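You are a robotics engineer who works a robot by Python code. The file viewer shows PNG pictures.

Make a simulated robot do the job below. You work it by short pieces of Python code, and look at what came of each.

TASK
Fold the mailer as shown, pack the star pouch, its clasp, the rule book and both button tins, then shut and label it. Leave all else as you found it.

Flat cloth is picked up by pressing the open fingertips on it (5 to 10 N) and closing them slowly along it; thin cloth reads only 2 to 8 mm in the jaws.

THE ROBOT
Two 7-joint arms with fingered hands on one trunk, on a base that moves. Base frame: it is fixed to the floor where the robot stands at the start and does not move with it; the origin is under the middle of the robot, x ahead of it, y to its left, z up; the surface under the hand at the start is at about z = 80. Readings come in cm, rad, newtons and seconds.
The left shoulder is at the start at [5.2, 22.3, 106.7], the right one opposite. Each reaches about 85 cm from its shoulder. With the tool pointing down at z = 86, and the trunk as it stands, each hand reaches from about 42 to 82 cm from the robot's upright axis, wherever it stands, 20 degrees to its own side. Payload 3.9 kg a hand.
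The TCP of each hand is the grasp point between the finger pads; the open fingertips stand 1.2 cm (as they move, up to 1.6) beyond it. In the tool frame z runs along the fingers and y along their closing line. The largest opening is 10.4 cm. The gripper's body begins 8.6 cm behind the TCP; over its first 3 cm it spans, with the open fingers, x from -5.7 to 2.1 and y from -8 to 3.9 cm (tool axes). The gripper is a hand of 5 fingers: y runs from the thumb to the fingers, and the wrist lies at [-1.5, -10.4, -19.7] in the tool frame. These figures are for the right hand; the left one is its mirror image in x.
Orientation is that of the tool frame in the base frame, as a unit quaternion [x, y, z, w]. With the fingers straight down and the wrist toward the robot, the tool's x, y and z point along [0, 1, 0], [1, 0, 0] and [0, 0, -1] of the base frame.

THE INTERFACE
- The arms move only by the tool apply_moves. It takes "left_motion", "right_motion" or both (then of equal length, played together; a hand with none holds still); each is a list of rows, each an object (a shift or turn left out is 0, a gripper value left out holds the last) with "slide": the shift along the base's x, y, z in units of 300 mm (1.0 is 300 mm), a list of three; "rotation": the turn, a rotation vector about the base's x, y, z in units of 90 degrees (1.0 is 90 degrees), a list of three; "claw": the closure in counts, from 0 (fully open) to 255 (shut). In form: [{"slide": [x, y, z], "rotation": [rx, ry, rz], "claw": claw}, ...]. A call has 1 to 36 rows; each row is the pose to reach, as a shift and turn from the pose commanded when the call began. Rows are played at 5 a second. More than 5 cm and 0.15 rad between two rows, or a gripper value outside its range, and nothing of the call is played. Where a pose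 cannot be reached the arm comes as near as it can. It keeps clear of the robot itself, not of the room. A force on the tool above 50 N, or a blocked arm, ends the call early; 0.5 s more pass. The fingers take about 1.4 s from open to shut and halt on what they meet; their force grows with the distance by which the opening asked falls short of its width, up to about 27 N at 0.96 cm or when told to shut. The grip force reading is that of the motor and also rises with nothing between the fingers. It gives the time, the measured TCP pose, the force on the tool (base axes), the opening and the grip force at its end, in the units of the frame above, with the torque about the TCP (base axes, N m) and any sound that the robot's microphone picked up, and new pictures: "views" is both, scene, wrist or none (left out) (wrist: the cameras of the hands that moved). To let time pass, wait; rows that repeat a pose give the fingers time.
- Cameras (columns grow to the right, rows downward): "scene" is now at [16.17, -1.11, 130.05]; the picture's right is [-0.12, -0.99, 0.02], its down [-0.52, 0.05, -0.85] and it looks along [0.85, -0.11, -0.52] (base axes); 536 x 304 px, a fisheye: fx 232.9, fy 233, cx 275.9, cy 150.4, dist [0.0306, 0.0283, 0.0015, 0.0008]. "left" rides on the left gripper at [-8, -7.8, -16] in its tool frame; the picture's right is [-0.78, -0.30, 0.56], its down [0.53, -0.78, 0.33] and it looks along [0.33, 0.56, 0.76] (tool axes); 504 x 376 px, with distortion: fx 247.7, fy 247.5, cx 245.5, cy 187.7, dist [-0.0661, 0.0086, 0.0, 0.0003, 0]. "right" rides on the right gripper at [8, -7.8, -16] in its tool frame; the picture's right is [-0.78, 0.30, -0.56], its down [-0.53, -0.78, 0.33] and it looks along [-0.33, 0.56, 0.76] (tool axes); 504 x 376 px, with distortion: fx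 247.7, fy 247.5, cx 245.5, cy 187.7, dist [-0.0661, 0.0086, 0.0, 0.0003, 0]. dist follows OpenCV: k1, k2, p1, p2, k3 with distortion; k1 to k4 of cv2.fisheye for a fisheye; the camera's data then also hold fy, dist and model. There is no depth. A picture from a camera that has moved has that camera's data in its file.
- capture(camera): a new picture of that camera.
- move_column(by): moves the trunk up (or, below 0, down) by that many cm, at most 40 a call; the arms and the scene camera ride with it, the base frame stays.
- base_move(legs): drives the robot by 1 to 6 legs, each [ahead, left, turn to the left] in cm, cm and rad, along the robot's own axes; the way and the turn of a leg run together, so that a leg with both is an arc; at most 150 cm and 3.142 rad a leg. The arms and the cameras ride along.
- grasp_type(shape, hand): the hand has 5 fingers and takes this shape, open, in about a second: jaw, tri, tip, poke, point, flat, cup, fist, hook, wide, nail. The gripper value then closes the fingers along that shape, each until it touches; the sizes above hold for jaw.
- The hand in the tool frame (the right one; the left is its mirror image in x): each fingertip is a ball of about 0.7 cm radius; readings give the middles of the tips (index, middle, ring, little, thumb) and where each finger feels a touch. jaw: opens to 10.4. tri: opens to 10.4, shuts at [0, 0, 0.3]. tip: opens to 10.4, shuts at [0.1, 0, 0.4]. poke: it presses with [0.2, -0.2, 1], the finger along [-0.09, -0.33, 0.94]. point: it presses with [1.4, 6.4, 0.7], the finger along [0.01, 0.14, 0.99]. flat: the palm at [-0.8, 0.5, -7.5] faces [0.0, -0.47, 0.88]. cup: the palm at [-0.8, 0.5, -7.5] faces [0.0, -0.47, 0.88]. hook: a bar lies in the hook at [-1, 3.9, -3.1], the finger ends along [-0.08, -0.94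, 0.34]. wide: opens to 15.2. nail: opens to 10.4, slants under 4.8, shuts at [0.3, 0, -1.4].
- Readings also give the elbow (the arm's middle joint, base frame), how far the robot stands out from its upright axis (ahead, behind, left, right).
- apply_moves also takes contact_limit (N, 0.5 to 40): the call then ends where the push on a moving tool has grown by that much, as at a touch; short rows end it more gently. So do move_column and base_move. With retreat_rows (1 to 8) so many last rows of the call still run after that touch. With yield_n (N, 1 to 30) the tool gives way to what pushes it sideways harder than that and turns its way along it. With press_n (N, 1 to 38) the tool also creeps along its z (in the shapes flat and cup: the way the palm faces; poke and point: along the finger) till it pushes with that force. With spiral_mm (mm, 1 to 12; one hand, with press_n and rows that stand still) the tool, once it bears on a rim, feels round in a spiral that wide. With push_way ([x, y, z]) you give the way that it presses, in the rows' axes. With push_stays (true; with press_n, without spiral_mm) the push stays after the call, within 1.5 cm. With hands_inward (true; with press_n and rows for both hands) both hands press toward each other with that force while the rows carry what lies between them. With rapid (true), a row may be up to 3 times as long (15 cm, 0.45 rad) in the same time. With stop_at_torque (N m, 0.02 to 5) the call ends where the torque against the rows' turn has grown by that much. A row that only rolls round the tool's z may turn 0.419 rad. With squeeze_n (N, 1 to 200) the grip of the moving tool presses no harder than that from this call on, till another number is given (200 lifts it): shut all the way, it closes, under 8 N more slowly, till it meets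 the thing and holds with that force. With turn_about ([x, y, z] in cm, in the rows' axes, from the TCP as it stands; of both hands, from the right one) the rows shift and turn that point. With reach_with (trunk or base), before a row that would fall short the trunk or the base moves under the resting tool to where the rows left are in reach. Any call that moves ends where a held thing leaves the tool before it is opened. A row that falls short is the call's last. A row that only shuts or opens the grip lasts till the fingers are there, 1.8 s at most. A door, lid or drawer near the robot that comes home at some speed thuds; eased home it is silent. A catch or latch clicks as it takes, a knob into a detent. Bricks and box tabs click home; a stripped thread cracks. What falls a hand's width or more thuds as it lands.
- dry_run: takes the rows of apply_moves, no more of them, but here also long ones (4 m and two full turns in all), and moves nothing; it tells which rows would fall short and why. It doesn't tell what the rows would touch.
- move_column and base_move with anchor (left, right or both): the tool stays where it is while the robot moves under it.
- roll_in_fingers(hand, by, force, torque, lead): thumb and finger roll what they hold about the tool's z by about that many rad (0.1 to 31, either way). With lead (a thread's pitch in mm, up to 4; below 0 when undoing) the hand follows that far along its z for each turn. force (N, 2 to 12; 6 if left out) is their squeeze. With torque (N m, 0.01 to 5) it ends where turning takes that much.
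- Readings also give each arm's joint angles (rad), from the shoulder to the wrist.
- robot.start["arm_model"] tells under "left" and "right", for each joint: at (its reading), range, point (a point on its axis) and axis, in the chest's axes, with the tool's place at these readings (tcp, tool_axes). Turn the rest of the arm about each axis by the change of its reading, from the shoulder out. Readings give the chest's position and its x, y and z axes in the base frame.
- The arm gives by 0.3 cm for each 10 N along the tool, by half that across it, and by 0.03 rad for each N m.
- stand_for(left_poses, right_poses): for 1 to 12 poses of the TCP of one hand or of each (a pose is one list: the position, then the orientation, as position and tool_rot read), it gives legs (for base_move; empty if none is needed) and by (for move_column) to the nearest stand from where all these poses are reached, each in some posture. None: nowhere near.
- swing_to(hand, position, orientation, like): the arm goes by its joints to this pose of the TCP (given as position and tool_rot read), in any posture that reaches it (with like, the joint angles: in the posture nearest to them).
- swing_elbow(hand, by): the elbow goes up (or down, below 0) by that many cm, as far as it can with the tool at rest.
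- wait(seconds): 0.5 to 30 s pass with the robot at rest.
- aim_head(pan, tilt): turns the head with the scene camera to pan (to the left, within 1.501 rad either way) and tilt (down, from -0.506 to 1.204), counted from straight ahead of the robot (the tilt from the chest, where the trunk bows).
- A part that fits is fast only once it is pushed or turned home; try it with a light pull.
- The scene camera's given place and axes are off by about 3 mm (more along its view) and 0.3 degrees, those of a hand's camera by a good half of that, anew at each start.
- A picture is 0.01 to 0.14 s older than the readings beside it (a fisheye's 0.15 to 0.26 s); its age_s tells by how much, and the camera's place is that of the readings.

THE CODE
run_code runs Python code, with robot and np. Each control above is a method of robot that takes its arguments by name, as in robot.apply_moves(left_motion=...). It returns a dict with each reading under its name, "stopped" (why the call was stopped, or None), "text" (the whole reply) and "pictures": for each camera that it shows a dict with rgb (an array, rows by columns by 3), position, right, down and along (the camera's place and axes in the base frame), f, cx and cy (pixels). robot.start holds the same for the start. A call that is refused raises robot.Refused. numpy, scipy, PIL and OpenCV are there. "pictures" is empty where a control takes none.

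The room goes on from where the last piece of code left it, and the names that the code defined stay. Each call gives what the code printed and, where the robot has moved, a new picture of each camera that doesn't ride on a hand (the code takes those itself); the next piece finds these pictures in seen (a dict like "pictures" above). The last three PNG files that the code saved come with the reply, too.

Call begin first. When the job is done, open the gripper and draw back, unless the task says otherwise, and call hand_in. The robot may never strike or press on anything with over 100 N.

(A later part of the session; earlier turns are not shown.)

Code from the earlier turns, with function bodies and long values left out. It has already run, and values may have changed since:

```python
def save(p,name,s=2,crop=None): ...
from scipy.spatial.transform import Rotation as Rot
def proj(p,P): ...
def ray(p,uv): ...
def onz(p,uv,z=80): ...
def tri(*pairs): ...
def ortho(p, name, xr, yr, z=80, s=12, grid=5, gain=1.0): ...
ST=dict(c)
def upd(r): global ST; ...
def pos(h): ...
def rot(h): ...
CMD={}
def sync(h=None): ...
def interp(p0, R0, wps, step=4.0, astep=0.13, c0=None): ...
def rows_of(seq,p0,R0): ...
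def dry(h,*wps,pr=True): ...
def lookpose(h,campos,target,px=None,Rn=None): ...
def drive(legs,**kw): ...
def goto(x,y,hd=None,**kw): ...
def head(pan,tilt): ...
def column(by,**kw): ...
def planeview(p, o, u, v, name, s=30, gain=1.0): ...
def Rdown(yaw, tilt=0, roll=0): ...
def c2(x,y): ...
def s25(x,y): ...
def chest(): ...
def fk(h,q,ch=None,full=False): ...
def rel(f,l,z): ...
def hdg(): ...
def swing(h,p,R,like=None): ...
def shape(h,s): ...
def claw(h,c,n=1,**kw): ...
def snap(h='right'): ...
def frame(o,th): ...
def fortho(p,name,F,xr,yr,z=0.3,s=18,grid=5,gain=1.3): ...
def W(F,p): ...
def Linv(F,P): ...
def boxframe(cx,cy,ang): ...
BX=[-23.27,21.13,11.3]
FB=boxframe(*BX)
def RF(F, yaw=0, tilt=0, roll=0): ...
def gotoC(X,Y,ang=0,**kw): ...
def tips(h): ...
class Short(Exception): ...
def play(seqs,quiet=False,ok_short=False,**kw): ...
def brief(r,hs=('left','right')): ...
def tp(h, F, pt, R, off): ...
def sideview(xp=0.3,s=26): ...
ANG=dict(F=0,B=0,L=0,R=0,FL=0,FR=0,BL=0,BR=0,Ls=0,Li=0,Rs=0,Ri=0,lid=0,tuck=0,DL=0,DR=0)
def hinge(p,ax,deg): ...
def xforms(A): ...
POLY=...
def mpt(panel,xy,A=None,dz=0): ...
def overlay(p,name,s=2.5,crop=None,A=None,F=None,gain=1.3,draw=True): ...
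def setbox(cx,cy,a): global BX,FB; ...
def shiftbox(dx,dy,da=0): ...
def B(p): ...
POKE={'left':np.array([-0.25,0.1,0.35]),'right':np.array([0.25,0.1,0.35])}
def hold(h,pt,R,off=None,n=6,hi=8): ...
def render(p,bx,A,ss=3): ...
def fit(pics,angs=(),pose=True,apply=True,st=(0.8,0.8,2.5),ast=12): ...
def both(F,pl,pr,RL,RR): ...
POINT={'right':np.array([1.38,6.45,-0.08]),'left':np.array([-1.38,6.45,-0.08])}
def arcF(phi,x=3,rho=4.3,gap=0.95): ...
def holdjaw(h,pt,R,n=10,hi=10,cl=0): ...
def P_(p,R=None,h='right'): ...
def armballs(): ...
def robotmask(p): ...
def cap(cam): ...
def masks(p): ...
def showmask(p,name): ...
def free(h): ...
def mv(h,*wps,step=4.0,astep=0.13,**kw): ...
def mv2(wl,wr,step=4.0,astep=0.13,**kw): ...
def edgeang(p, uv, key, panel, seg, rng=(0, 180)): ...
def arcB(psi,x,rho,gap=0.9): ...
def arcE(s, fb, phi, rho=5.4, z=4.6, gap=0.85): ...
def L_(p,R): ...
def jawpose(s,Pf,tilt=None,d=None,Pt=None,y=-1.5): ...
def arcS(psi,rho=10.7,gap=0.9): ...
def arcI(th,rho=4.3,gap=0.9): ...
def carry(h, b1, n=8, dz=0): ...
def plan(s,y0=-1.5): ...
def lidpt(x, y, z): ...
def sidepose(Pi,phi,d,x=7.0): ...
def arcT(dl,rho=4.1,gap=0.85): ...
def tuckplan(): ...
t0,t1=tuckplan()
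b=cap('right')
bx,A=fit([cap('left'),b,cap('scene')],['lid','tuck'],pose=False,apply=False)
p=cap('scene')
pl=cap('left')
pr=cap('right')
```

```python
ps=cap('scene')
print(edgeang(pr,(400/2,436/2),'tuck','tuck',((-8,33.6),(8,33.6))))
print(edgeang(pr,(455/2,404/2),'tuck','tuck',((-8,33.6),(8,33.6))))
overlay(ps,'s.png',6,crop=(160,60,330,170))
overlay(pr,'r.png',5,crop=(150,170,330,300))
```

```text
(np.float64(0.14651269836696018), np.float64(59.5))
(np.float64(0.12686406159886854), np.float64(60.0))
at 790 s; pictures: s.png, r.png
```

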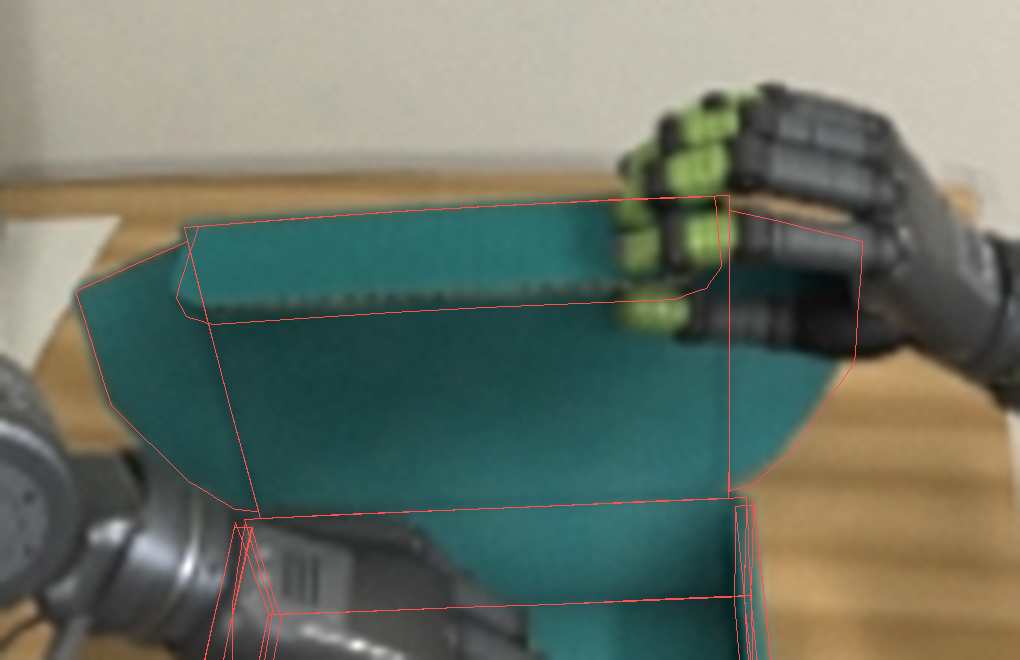

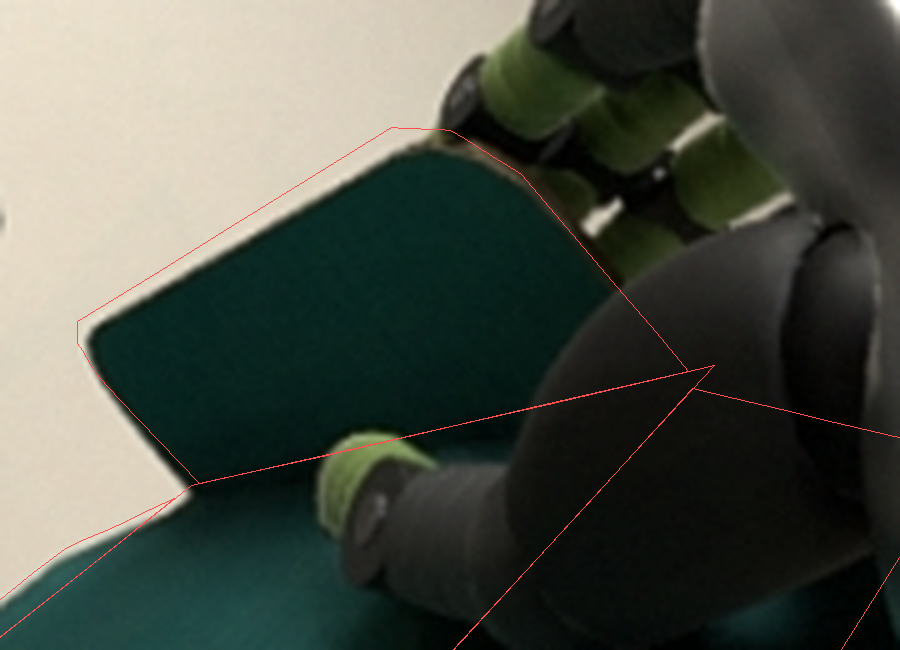

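```python
def tk(dl,Pt):
    Pi=np.array(arcT(dl)); v=Pi-np.array(Pt); L=np.linalg.norm(v)
    phi=np.degrees(np.arctan2(v[1],v[0])-np.arcsin(0.6/L)); return sidepose(Pi,phi,np.sqrt(L*L-0.36),x=7.2)
w=tk(115,(-1.3,-5.0)); print(Linv(FB,w[0]),w[2], Linv(FB,t1[-1][0]), t1[-1][2], Linv(FB,pos('right')))
dry('right',w)
r=mv('right',w+(4,),step=0.5,astep=0.05)
print(Linv(FB,tips('right')))
ps=cap('scene'); overlay(ps,'s.png',6,crop=(160,60,330,170))
```

```text
[ 7.55  6.45 18.17] 171.7545729264908 [ 7.55  6.51 18.93] 166.8142669523126 [ 7.49  6.49 19.26]
right 1 rows: every row is in reach
right fingertips at the last pose, as now bent (base frame): [[59.8, -11.8, 100.3], [59.8, -13.4, 101.1], [59.5, -14.8, 101.7], [58.2, -16.1, 102.5], [59.7, -14.3, 95.9]]
t=790.9
 r C=[-17.87  21.23  18.56] F=[-0.61  0.03  3.2 ] T=[-0.03 -0.    0.  ] gap=3.4 gf=0.1
  # left_still pressing with: 15
  # left_touch: [[-0.9, 4.89, 1.11], -, -, -, [-0.27, -5.17, 0.9]]
  # right_touch: [[0.68, 2.13, 0.41], -, -, -, -]
[[ 7.17  4.9  20.62]
 [ 7.14  6.43 21.15]
 [ 7.4   7.89 21.75]
 [ 8.72  9.28 22.7 ]
 [ 7.16  7.27 16.24]]
at 791 s; pictures: scene, s.png
```

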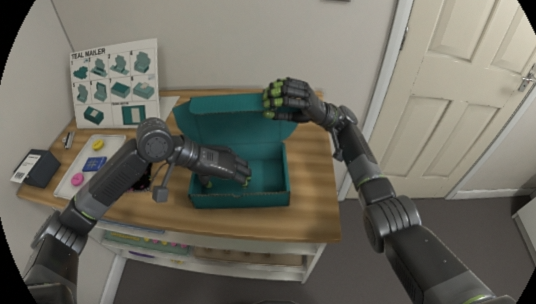

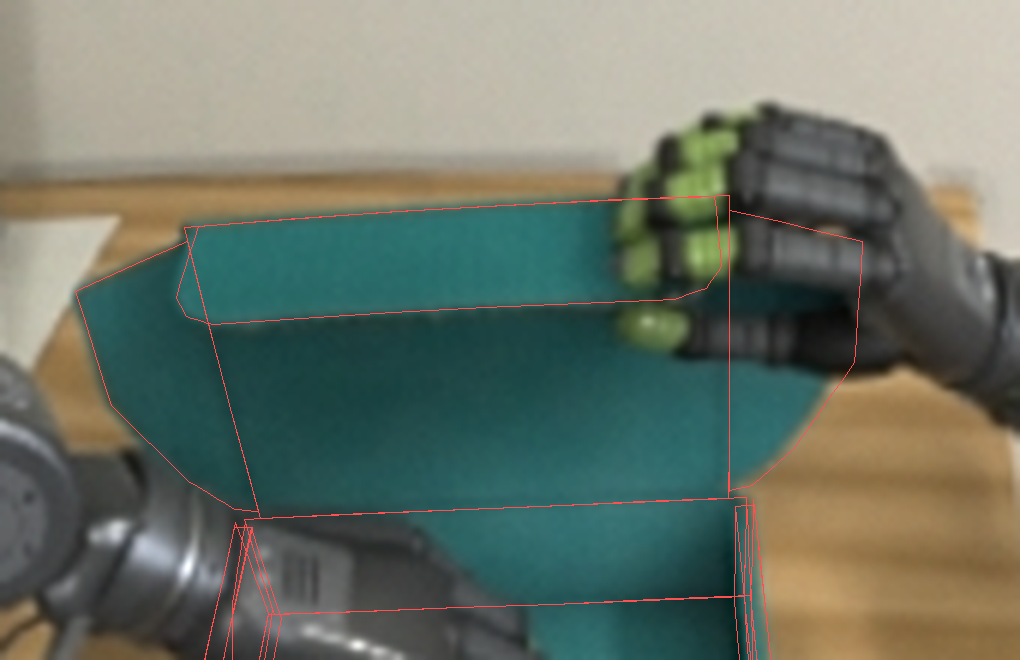

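```python
r=mv('right',*[t1[i] for i in (7,6,5,4,3)],step=1.0,astep=0.08)
print(Linv(FB,tips('right')))
p,R=CMD['right']
r=mv('right',(p+FB[1]@np.array([13.,0,0]),R),step=1.5)
ps=cap('scene'); pr=cap('right')
ANG['tuck']=70; ANG['DR']=0
overlay(ps,'s.png',6,crop=(160,60,330,170)); overlay(pr,'r.png',2)
```

```text
t=793.3
 r C=[-17.97  22.86  22.1 ] F=[0.56 0.37 0.6 ] T=[ 0.01  0.02 -0.04] gap=3.39 gf=0.0
  # left_still pressing with: 15
  # left_touch: [[-0.91, 4.89, 1.08], -, -, -, [-0.11, -5.2, 1.08]]
[[ 7.23  7.23 24.5 ]
 [ 7.2   8.85 24.54]
 [ 7.44 10.44 24.75]
 [ 8.78 12.12 25.14]
 [ 7.31  8.21 19.55]]
t=796.3
 r C=[-5.1  24.17 22.  ] F=[-0.67  0.52 -0.8 ] T=[-0.01 -0.    0.02] gap=3.39 gf=0.0
  # left_still pressing with: 15
  # left_touch: [[-0.91, 4.89, 1.08], -, -, -, [-0.18, -5.18, 0.95]]
at 796 s; pictures: scene, s.png, r.png
```

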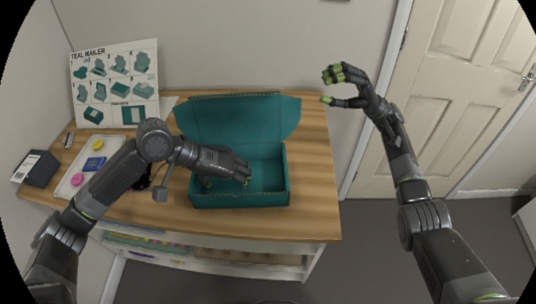

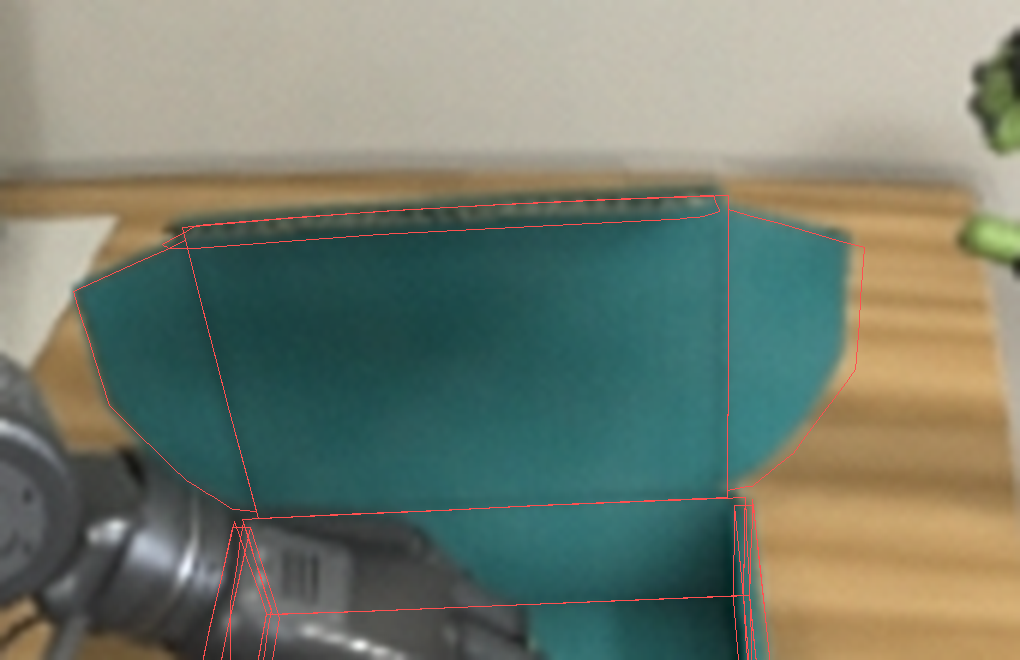

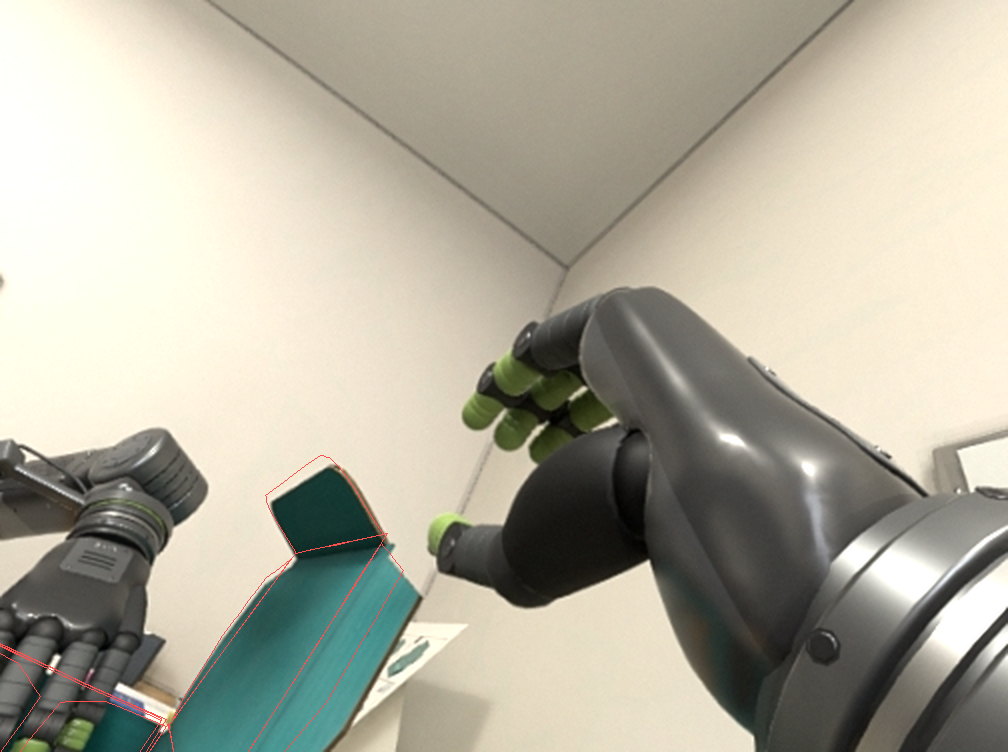

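```python
POLY['tuck']=[(-9.7,28),(9.7,28),(9.7,31.7),(9.1,32.8),(8,33.3),(-8,33.3),(-9.1,32.8),(-9.7,31.7)]
ANG['DR']=-18
fit([ps,pr],['DR','tuck','lid'],pose=False)
overlay(pr,'r.png',5,crop=(60,200,260,376))
print(ANG)
for k,xy in (('lid',(10.25,28)),('lid',(10.25,21.4)),('DR',(15.4,20)),('DR',(15.4,25.6)),('tuck',(9.7,33))): print(k,xy,mpt(k,xy))
print(ST['right_joint_angles'] if 'right_joint_angles' in ST else [k for k in ST])
```

```text
fit [-24.72  14.18   5.72] {'DR': np.float64(-8.4), 'tuck': np.float64(77.8), 'lid': np.float64(-4.6)} cost 2540 -> 2047
{'F': 88, 'B': np.float64(86.6964847410386), 'L': 90, 'R': 90, 'FL': 93, 'FR': 92, 'BL': 93, 'BR': 92, 'Ls': 90, 'Li': 90, 'Rs': 90, 'Ri': 90, 'lid': np.float64(-4.6266756830305535), 'tuck': np.float64(77.77296899751488), 'DL': 0, 'DR': np.float64(-8.389996057639998)}
lid (10.25, 28) [10.25  9.75 20.7 ]
lid (10.25, 21.4) [10.25  8.84 14.16]
DR (15.4, 20) [15.34  9.39 12.67]
DR (15.4, 25.6) [15.34 10.17 18.22]
tuck (9.7, 33) [ 9.7   5.06 22.42]
['stopped', 'text', 'time_s', 'left_position', 'left_tool_rot', 'left_contact_force', 'left_wrist_torque', 'left_finger_gap', 'left_gripper_force', 'left_shape', 'left_fingertips', 'left_joint angles', 'left_elbow', 'right_position', 'right_tool_rot', 'right_contact_force', 'right_wrist_torque', 'right_finger_gap', 'right_gripper_force', 'right_shape', 'right_fingertips', 'right_joint angles', 'right_elbow', 'trunk travel left (down, up)', 'robot x, y, heading', 'stands out', 'chest position', 'chest axes', 'head pan, tilt', 'pictures', "left joints allow a turn about the tool's z of", "right joints allow a turn about the tool's z of", 'left hand out of reach, approached as far as the arm can', 'left_mean force', 'right_mean force', 'stopped in row 8 (left hand)', 'stopped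 in row 10 (left hand)', 'right_touch', 'stopped in row 11 (right hand)', 'stopped in row 10 (right hand)', 'left_touch', 'stopped in row 9 (left hand)', 'stopped in row 11 (left hand)', 'stopped in row 4 (left hand)', 'left_still pressing with', 'stopped in row 8 (right hand)', 'stopped in row 5 (left hand)', 'stopped in row 9 (right hand)', 'stopped in row 7 (left hand)', 'stopped in row 6 (left hand)', 'stopped in row 6 (right hand)', 'right_still pressing with', 'stopped in row 5 (right hand)', 'heard']
at 796 s; pictures: r.png
```

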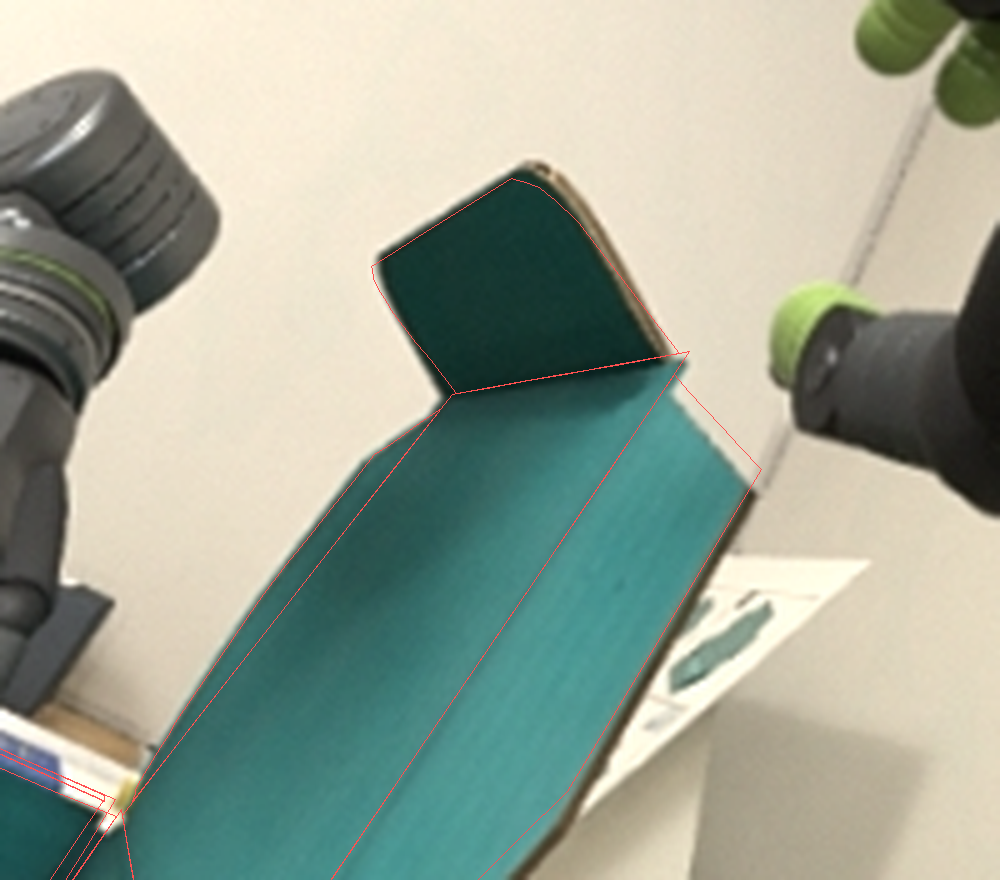

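```python
ANG.update(tuck=70,DR=-12,lid=-4)
def dpt(s,dl,lid=None,rho=4.0,ly=20.5,gap=0.85):
    A=dict(ANG); k='DR' if s>0 else 'DL'; A[k]=dl
    if lid is not None: A['lid']=lid
    return mpt(k,(s*(10.25+rho),ly),A,dz=-gap)
def thumbpose(s,Pt,d=11.8,yaw=90,tilt=80):
    # hand from the side s, thumb tip at box point Pt, fingers behind it
    a=np.radians(yaw); b=np.radians(tilt)
    tz=np.array([-s*np.sin(a)*np.sin(b),np.cos(a)*np.sin(b),-np.cos(b)]); ty=np.array([s*np.cos(a),np.sin(a),0.]); tx=np.cross(ty,tz)
    R=Rot.from_matrix(FB[1]@np.array([tx,ty,tz]).T)
    return (W(FB,Pt)-R.apply([0,-d/2,0.25]),R,float(np.clip((11.8-d)/10.3*255,0,255)))
for dl,l in ((-12,-4),(20,15),(45,15),(70,5),(90,-4),(110,-6),(135,-6)): print(dl,dpt(1,dl,l))
w0=thumbpose(1,(22,12,15),d=7); w1=thumbpose(1,(14.0,11.6,13),d=7); w2=thumbpose(1,(13.8,4,12),d=9); w3=thumbpose(1,(11.1,4.6,13.5),d=9); w4=thumbpose(1,(8,5.3,13.5),d=4.6)
dry('right',w0,w1,w2,w3,w4)
```

```text
-12 [13.99 10.29 13.07]
20 [14.3   5.77 13.08]
45 [13.68  4.15 12.74]
70 [12.42  4.08 13.23]
90 [11.1   4.67 13.79]
110 [ 9.68  4.89 13.9 ]
135 [ 8.02  5.5  13.8 ]
right 8 rows: every row is in reach
right fingertips at the last pose, as now bent (base frame): [[59.2, -16.8, 94.2], [58.9, -16.8, 92.5], [58.3, -16.9, 91.0], [56.7, -17.1, 89.6], [59.1, -11.8, 93.6]]
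at 796 s; pictures: scene
```

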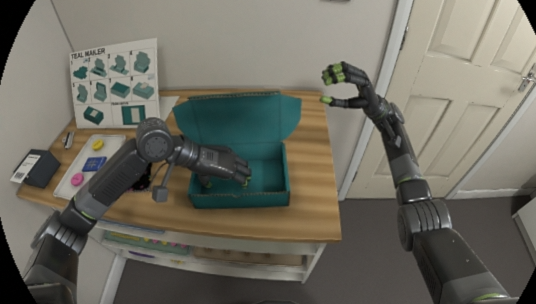

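```python
r=mv('right',w0,quiet=True)
r=mv('right',thumbpose(1,(14.0,11.8,13),d=7),step=2)
print(Linv(FB,tips('right')))
r=mv('right',thumbpose(1,(14.0,6.5,13),d=7),step=0.8)
print(Linv(FB,tips('right')))
ps=cap('scene'); pr=cap('right')
ANG.update(DR=20,lid=10)
fit([ps,pr],['DR','lid'],pose=False)
overlay(ps,'s.png',6,crop=(160,60,330,190)); overlay(pr,'r.png',2)
```

```text
t=800.8
 r C=[-12.43  30.69  12.94] F=[-0.02  0.2   0.5 ] T=[-0.01  0.02  0.  ] gap=5.48 gf=0.1
  # left_still pressing with: 15
  # left_touch: [[-0.87, 4.95, 1.1], -, -, -, [-0.2, -5.29, 0.97]]
[[13.33 18.57 13.48]
 [13.62 18.63 11.8 ]
 [14.24 18.7  10.28]
 [15.84 18.97  8.88]
 [13.62 11.63 12.86]]
t=802.8
 r C=[-11.27  25.8   13.  ] F=[-0.3   2.48  0.2 ] T=[-0.04 -0.    0.01] gap=5.32 gf=0.1
  # left_still pressing with: 15
  # left_touch: [[-0.93, 4.89, 1.09], -, -, -, [-0.23, -5.3, 1.02]]
  # right_touch: [-, -, -, -, [0.27, -4.29, 0.46]]
[[14.   13.58 13.56]
 [14.29 13.65 11.88]
 [14.92 13.73 10.37]
 [16.53 14.02  8.97]
 [14.36  6.78 12.92]]
fit [-24.72  14.18   5.72] {'DR': np.float64(13.6), 'lid': np.float64(7.3)} cost 4379 -> 3224
at 803 s; pictures: scene, s.png, r.png
```

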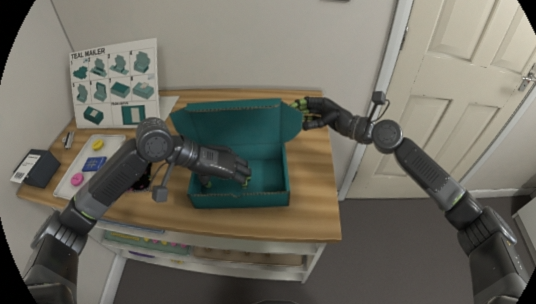

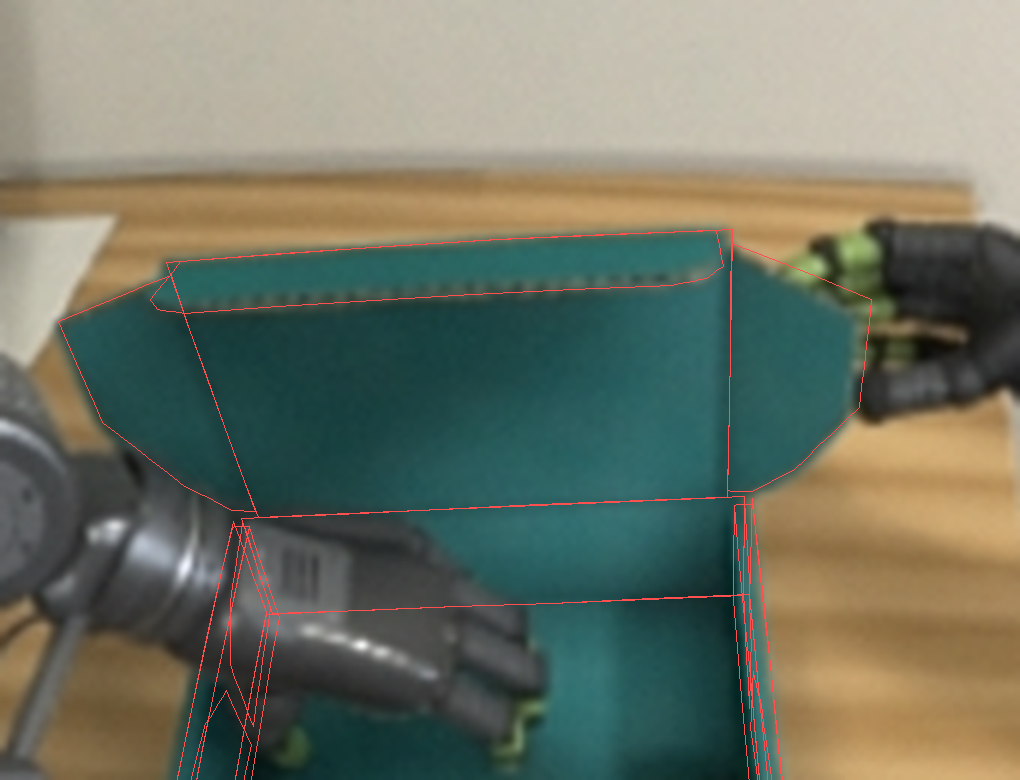

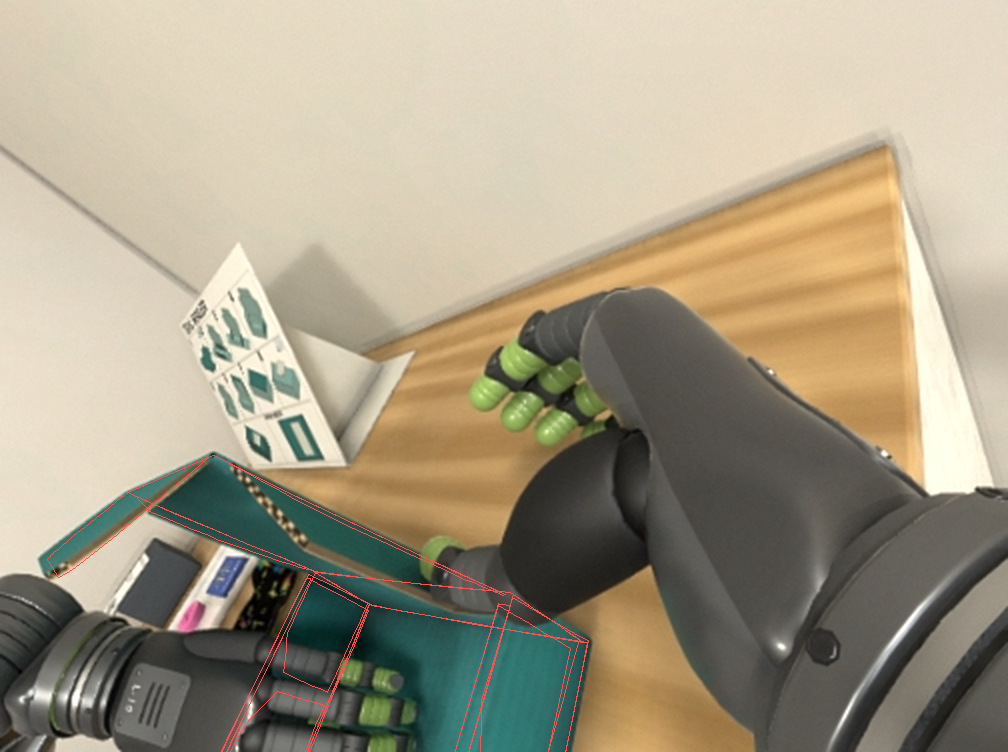

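```python
wp=[thumbpose(1,dpt(1,dl,l,rho=3.7),d=7) for dl,l in ((35,8),(50,7),(65,4),(80,0),(92,-3))]
for w in wp: print(Linv(FB,w[0]))
r=mv('right',*wp,step=0.7)
print(Linv(FB,tips('right')))
ps=cap('scene'); pr=cap('right')
ANG.update(DR=90,lid=-3)
fit([ps,pr],['DR','lid'],pose=False)
overlay(ps,'s.png',6,crop=(160,60,330,190)); overlay(pr,'r.png',2)
```

```text
[14.01  9.26 13.24]
[13.53  8.52 13.22]
[12.83  8.17 13.35]
[11.98  8.16 13.57]
[11.22  8.32 13.75]
t=805.3
 r C=[-14.1   23.85  13.73] F=[ 2.95  0.56 -0.2 ] T=[0.03 0.01 0.13] gap=5.82 gf=0.1
  # left_still pressing with: 15
  # left_touch: [[-0.91, 4.76, 1.06], -, -, -, [-0.18, -5.31, 0.99]]
  # right_touch: [-, -, -, -, [0.29, -4.19, 1.19]]
[[10.97 11.92 14.3 ]
 [11.26 11.99 12.61]
 [11.89 12.08 11.1 ]
 [13.5  12.37  9.7 ]
 [11.26  4.85 13.68]]
fit [-24.72  14.18   5.72] {'DR': np.float64(96.5), 'lid': np.float64(7.7)} cost 9002 -> 2989
at 805 s; pictures: scene, s.png, r.png
```

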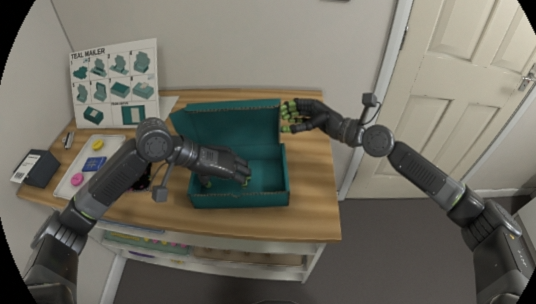

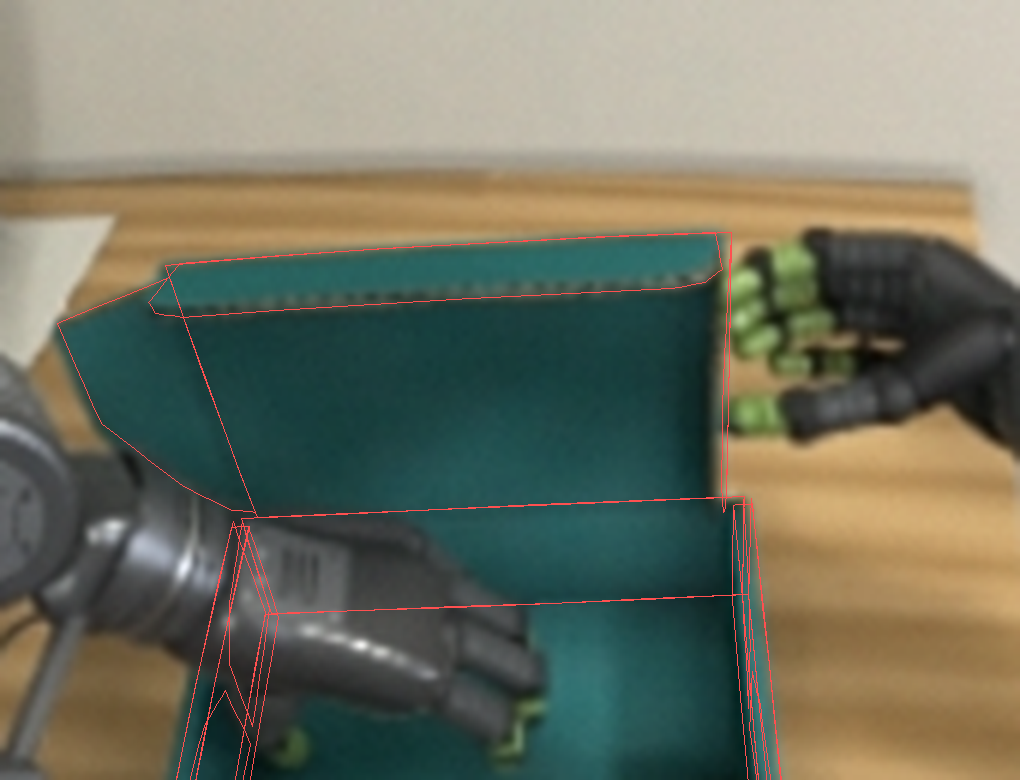

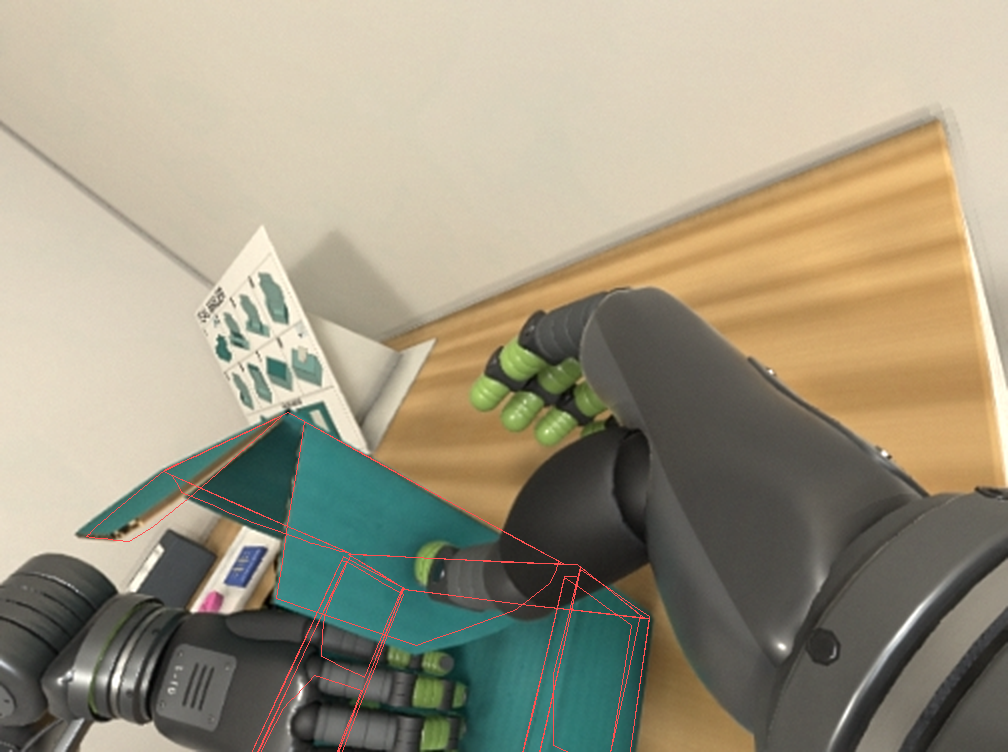

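```python
def dustpose(s,dl,l,rho=3.7,ly=20.5):
    Pt=dpt(s,dl,l,rho=rho,ly=ly); A=dict(ANG); A['lid']=l
    yb=mpt('lid',(s*9,ly+0.8),A,dz=-0.85)[1]
    return thumbpose(s,Pt,d=yb-Pt[1]+0.1)
wp=[dustpose(1,dl,l) for dl,l in ((105,4),(120,1),(133,-1))]
for w in wp: print(Linv(FB,w[0]),w[2])
r=mv('right',*[w+(4,) for w in wp],step=0.5)
print(Linv(FB,tips('right')))
ps=cap('scene'); pr=cap('right')
ANG.update(DR=130,lid=-1)
fit([ps,pr],['lid'],pose=False)
overlay(ps,'s.png',6,crop=(160,60,330,190)); overlay(pr,'r.png',2)
```

```text
[10.36  6.24 13.34] 174.93856309278777
[ 9.38  6.71 13.52] 178.05860509511058
[ 8.59  7.14 13.61] 186.07377898973246
t=808.6
 r C=[-16.73  22.29  13.68] F=[0.55 1.28 1.5 ] T=[-0.05 -0.03  0.07] gap=2.8 gf=0.0
  # left_still pressing with: 15
  # left_touch: [[-0.96, 5.05, 1.11], -, -, -, [-0.3, -5.43, 1.03]]
  # right_touch: [-, -, -, -, [-0.25, -4.14, -1.78]]
[[ 8.24  9.32 14.19]
 [ 8.53  9.47 12.54]
 [ 9.26  9.53 11.07]
 [10.61  9.69  9.8 ]
 [ 8.44  4.88 13.72]]
fit [-24.72  14.18   5.72] {'lid': np.float64(26.6)} cost 22956 -> 6202
at 809 s; pictures: scene, s.png, r.png
```

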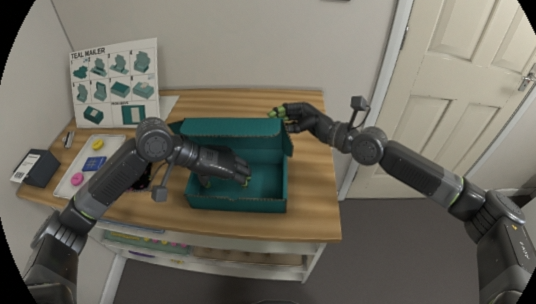

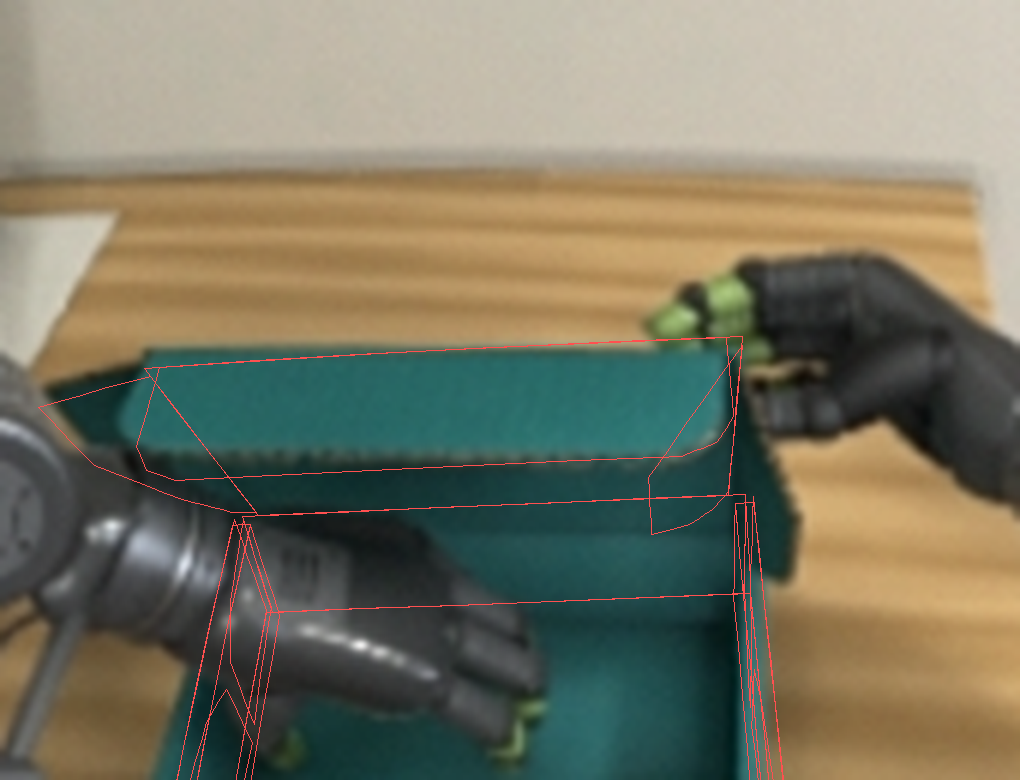

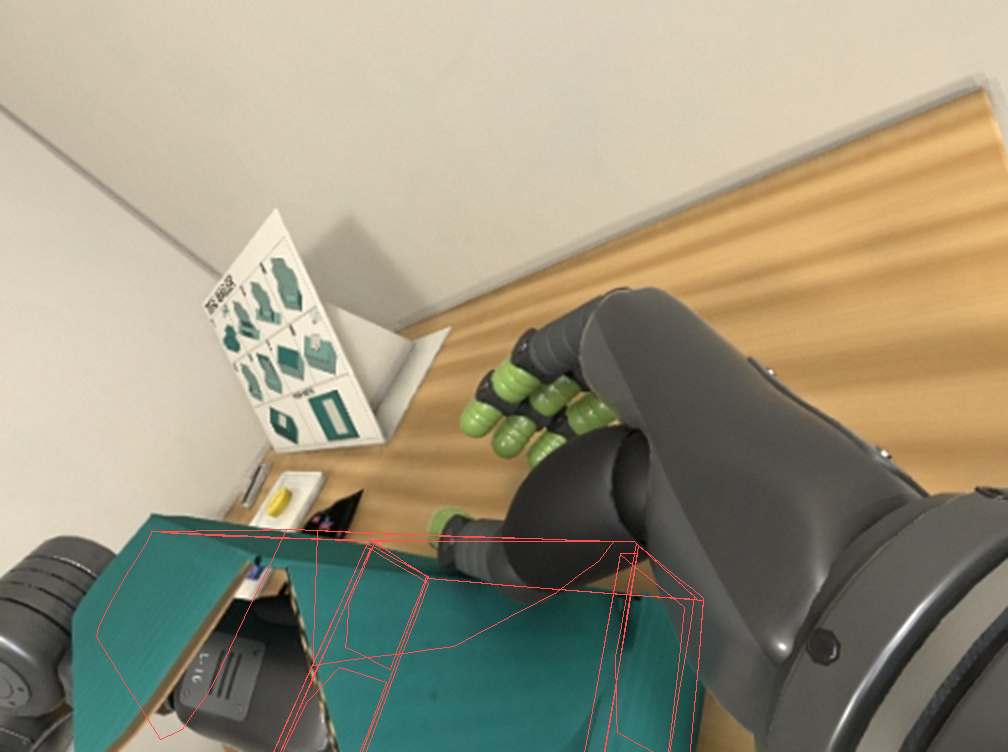

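```python
r=mv('right',thumbpose(1,(9.5,11,14),d=4.6),thumbpose(1,(19,11,14),d=4.6),step=1.2)
r=mv('right',thumbpose(1,(19,5,14),d=9),step=2)
ps=cap('scene'); pr=cap('right'); pl=cap('left')
ANG.update(DR=60,lid=5)
fit([ps,pr,pl],['lid','DR'],pose=True)
overlay(ps,'s.png',6,crop=(160,60,330,220)); overlay(pr,'r.png',2); overlay(pl,'l.png',2)
```

```text
t=812.3
 r C=[-6.65 29.56 14.09] F=[ 0.77 -0.51  0.1 ] T=[0.01 0.02 0.01] gap=2.99 gf=0.0
  # left_still pressing with: 15
  # left_touch: [[-1.02, 4.94, 1.09], -, -, -, [-0.26, -5.37, 0.99]]
t=813.6
 r C=[-6.45 25.44 13.92] F=[-0.21  0.07 -0.2 ] T=[-0.02  0.03  0.  ] gap=7.77 gf=0.0
  # left_still pressing with: 15
  # left_touch: [[-1.04, 4.95, 1.1], -, -, -, [-0.33, -5.38, 0.92]]
fit [-24.82  13.19   0.78] {'lid': np.float64(12.5), 'DR': np.float64(68.8)} cost 26305 -> 9025
at 814 s; pictures: scene, s.png, r.png, l.png
```

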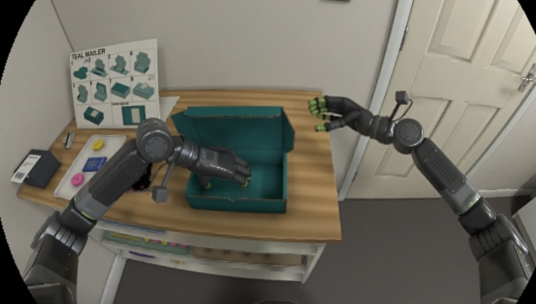

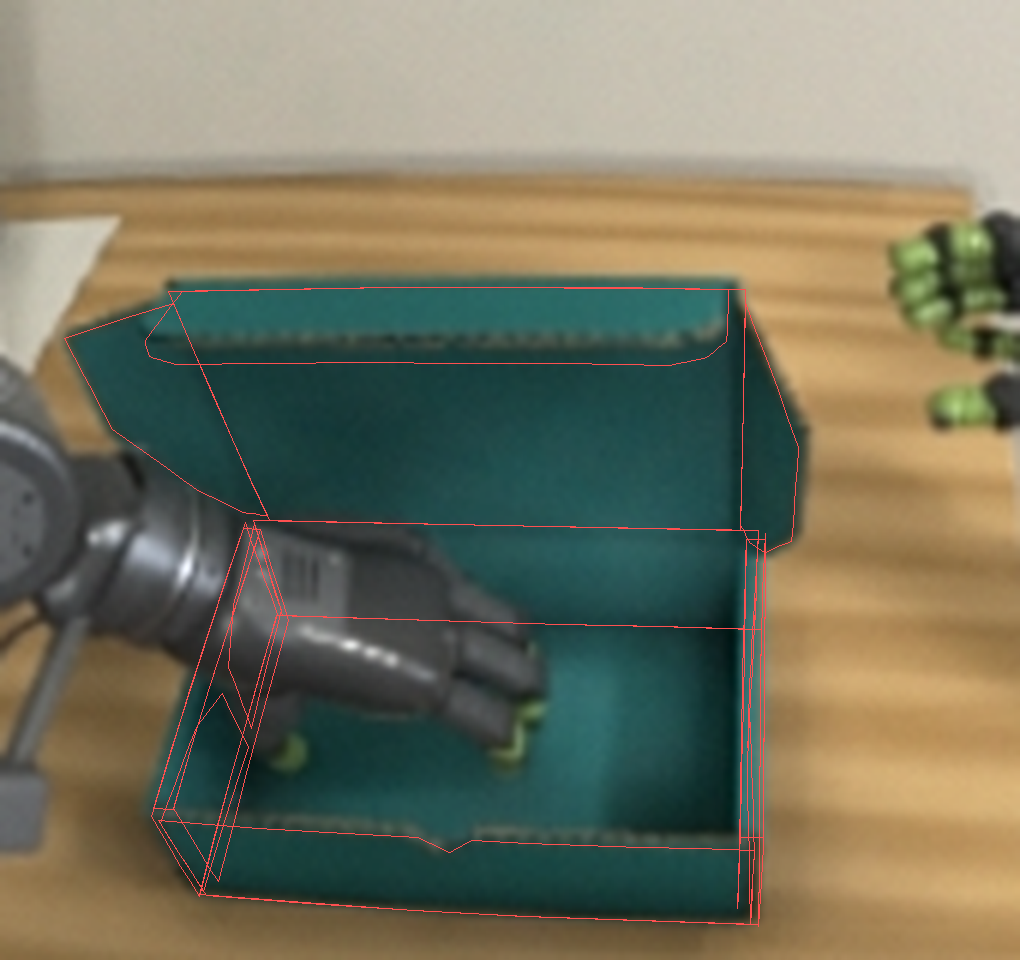

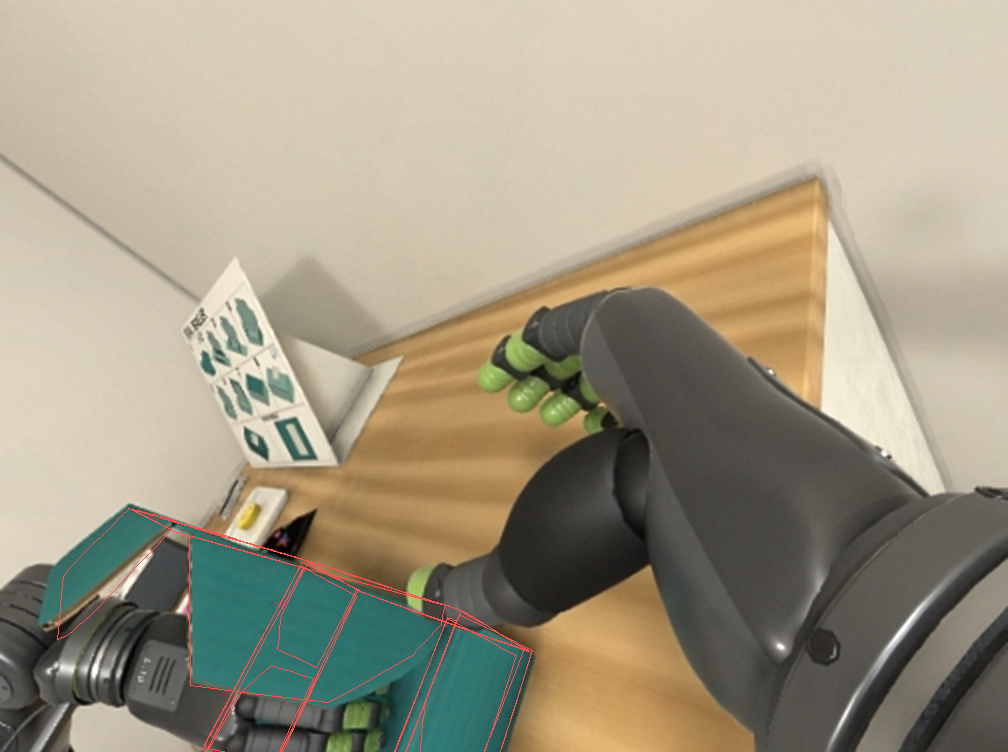

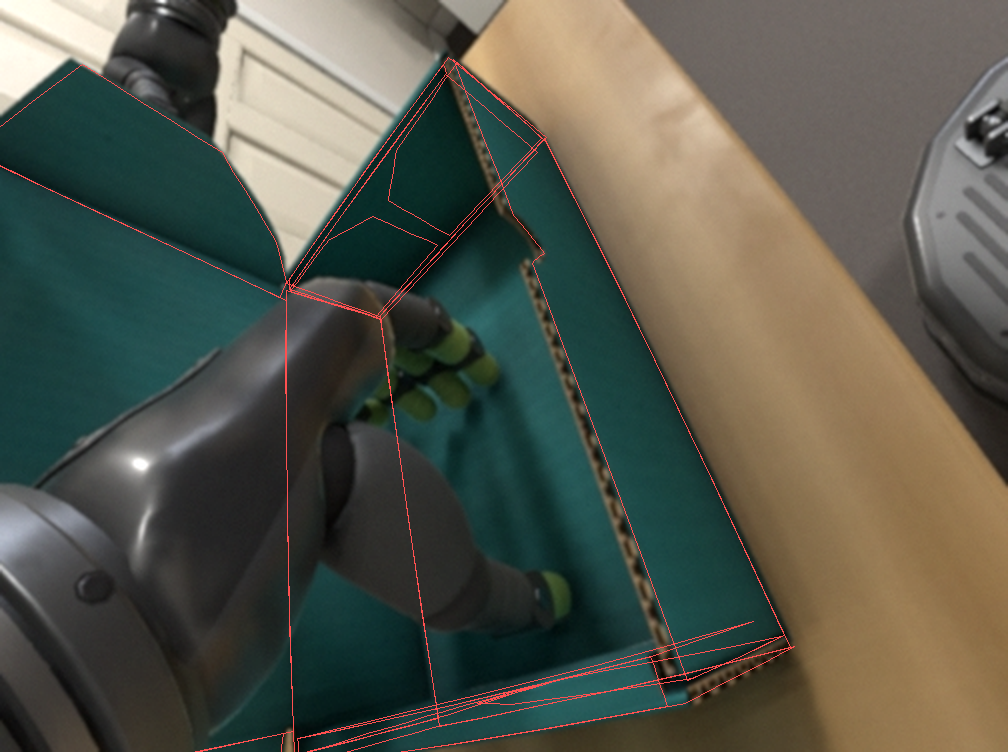

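```python
ANG.update(tuck=63,DR=67,lid=12)
P0=dpt(1,67,12,rho=4.0,ly=22)
r=mv('right',thumbpose(1,P0+[2.5,0,0],d=5.6)+(6,),step=2,quiet=True)
wp=[thumbpose(1,dpt(1,dl,12,rho=4.0,ly=22),d=5.6) for dl in (67,80,95,108)]
r=mv('right',*wp,step=0.6)
print(Linv(FB,tips('right')),dpt(1,108,12,rho=4.0,ly=22))
ps=cap('scene'); pr=cap('right'); pl=cap('left')
ANG.update(DR=105)
fit([pr,pl],['lid','DR'],pose=False)
overlay(ps,'s.png',6,crop=(160,60,330,220)); overlay(pr,'r.png',2); overlay(pl,'l.png',2)
```

```text
t=817.9
 r C=[-14.92  18.58  14.17] F=[1.58 0.29 0.3 ] T=[-0.    0.02  0.09] gap=4.09 gf=0.0
  # left_still pressing with: 15
  # left_touch: [[-0.98, 4.9, 1.11], -, -, -, [-0.27, -5.38, 1.03]]
  # right_touch: [-, -, -, -, [0.2, -3.33, 1.24]]
[[ 9.48  8.08 14.7 ]
 [ 9.91  8.09 13.02]
 [10.36  8.08 11.51]
 [11.91  8.18 10.23]
 [ 9.61  2.21 13.96]] [ 9.82  2.45 14.13]
fit [-24.82  13.19   0.78] {'lid': np.float64(11.4), 'DR': np.float64(137.5)} cost 10802 -> 9811
at 818 s; pictures: scene, s.png, r.png, l.png
```

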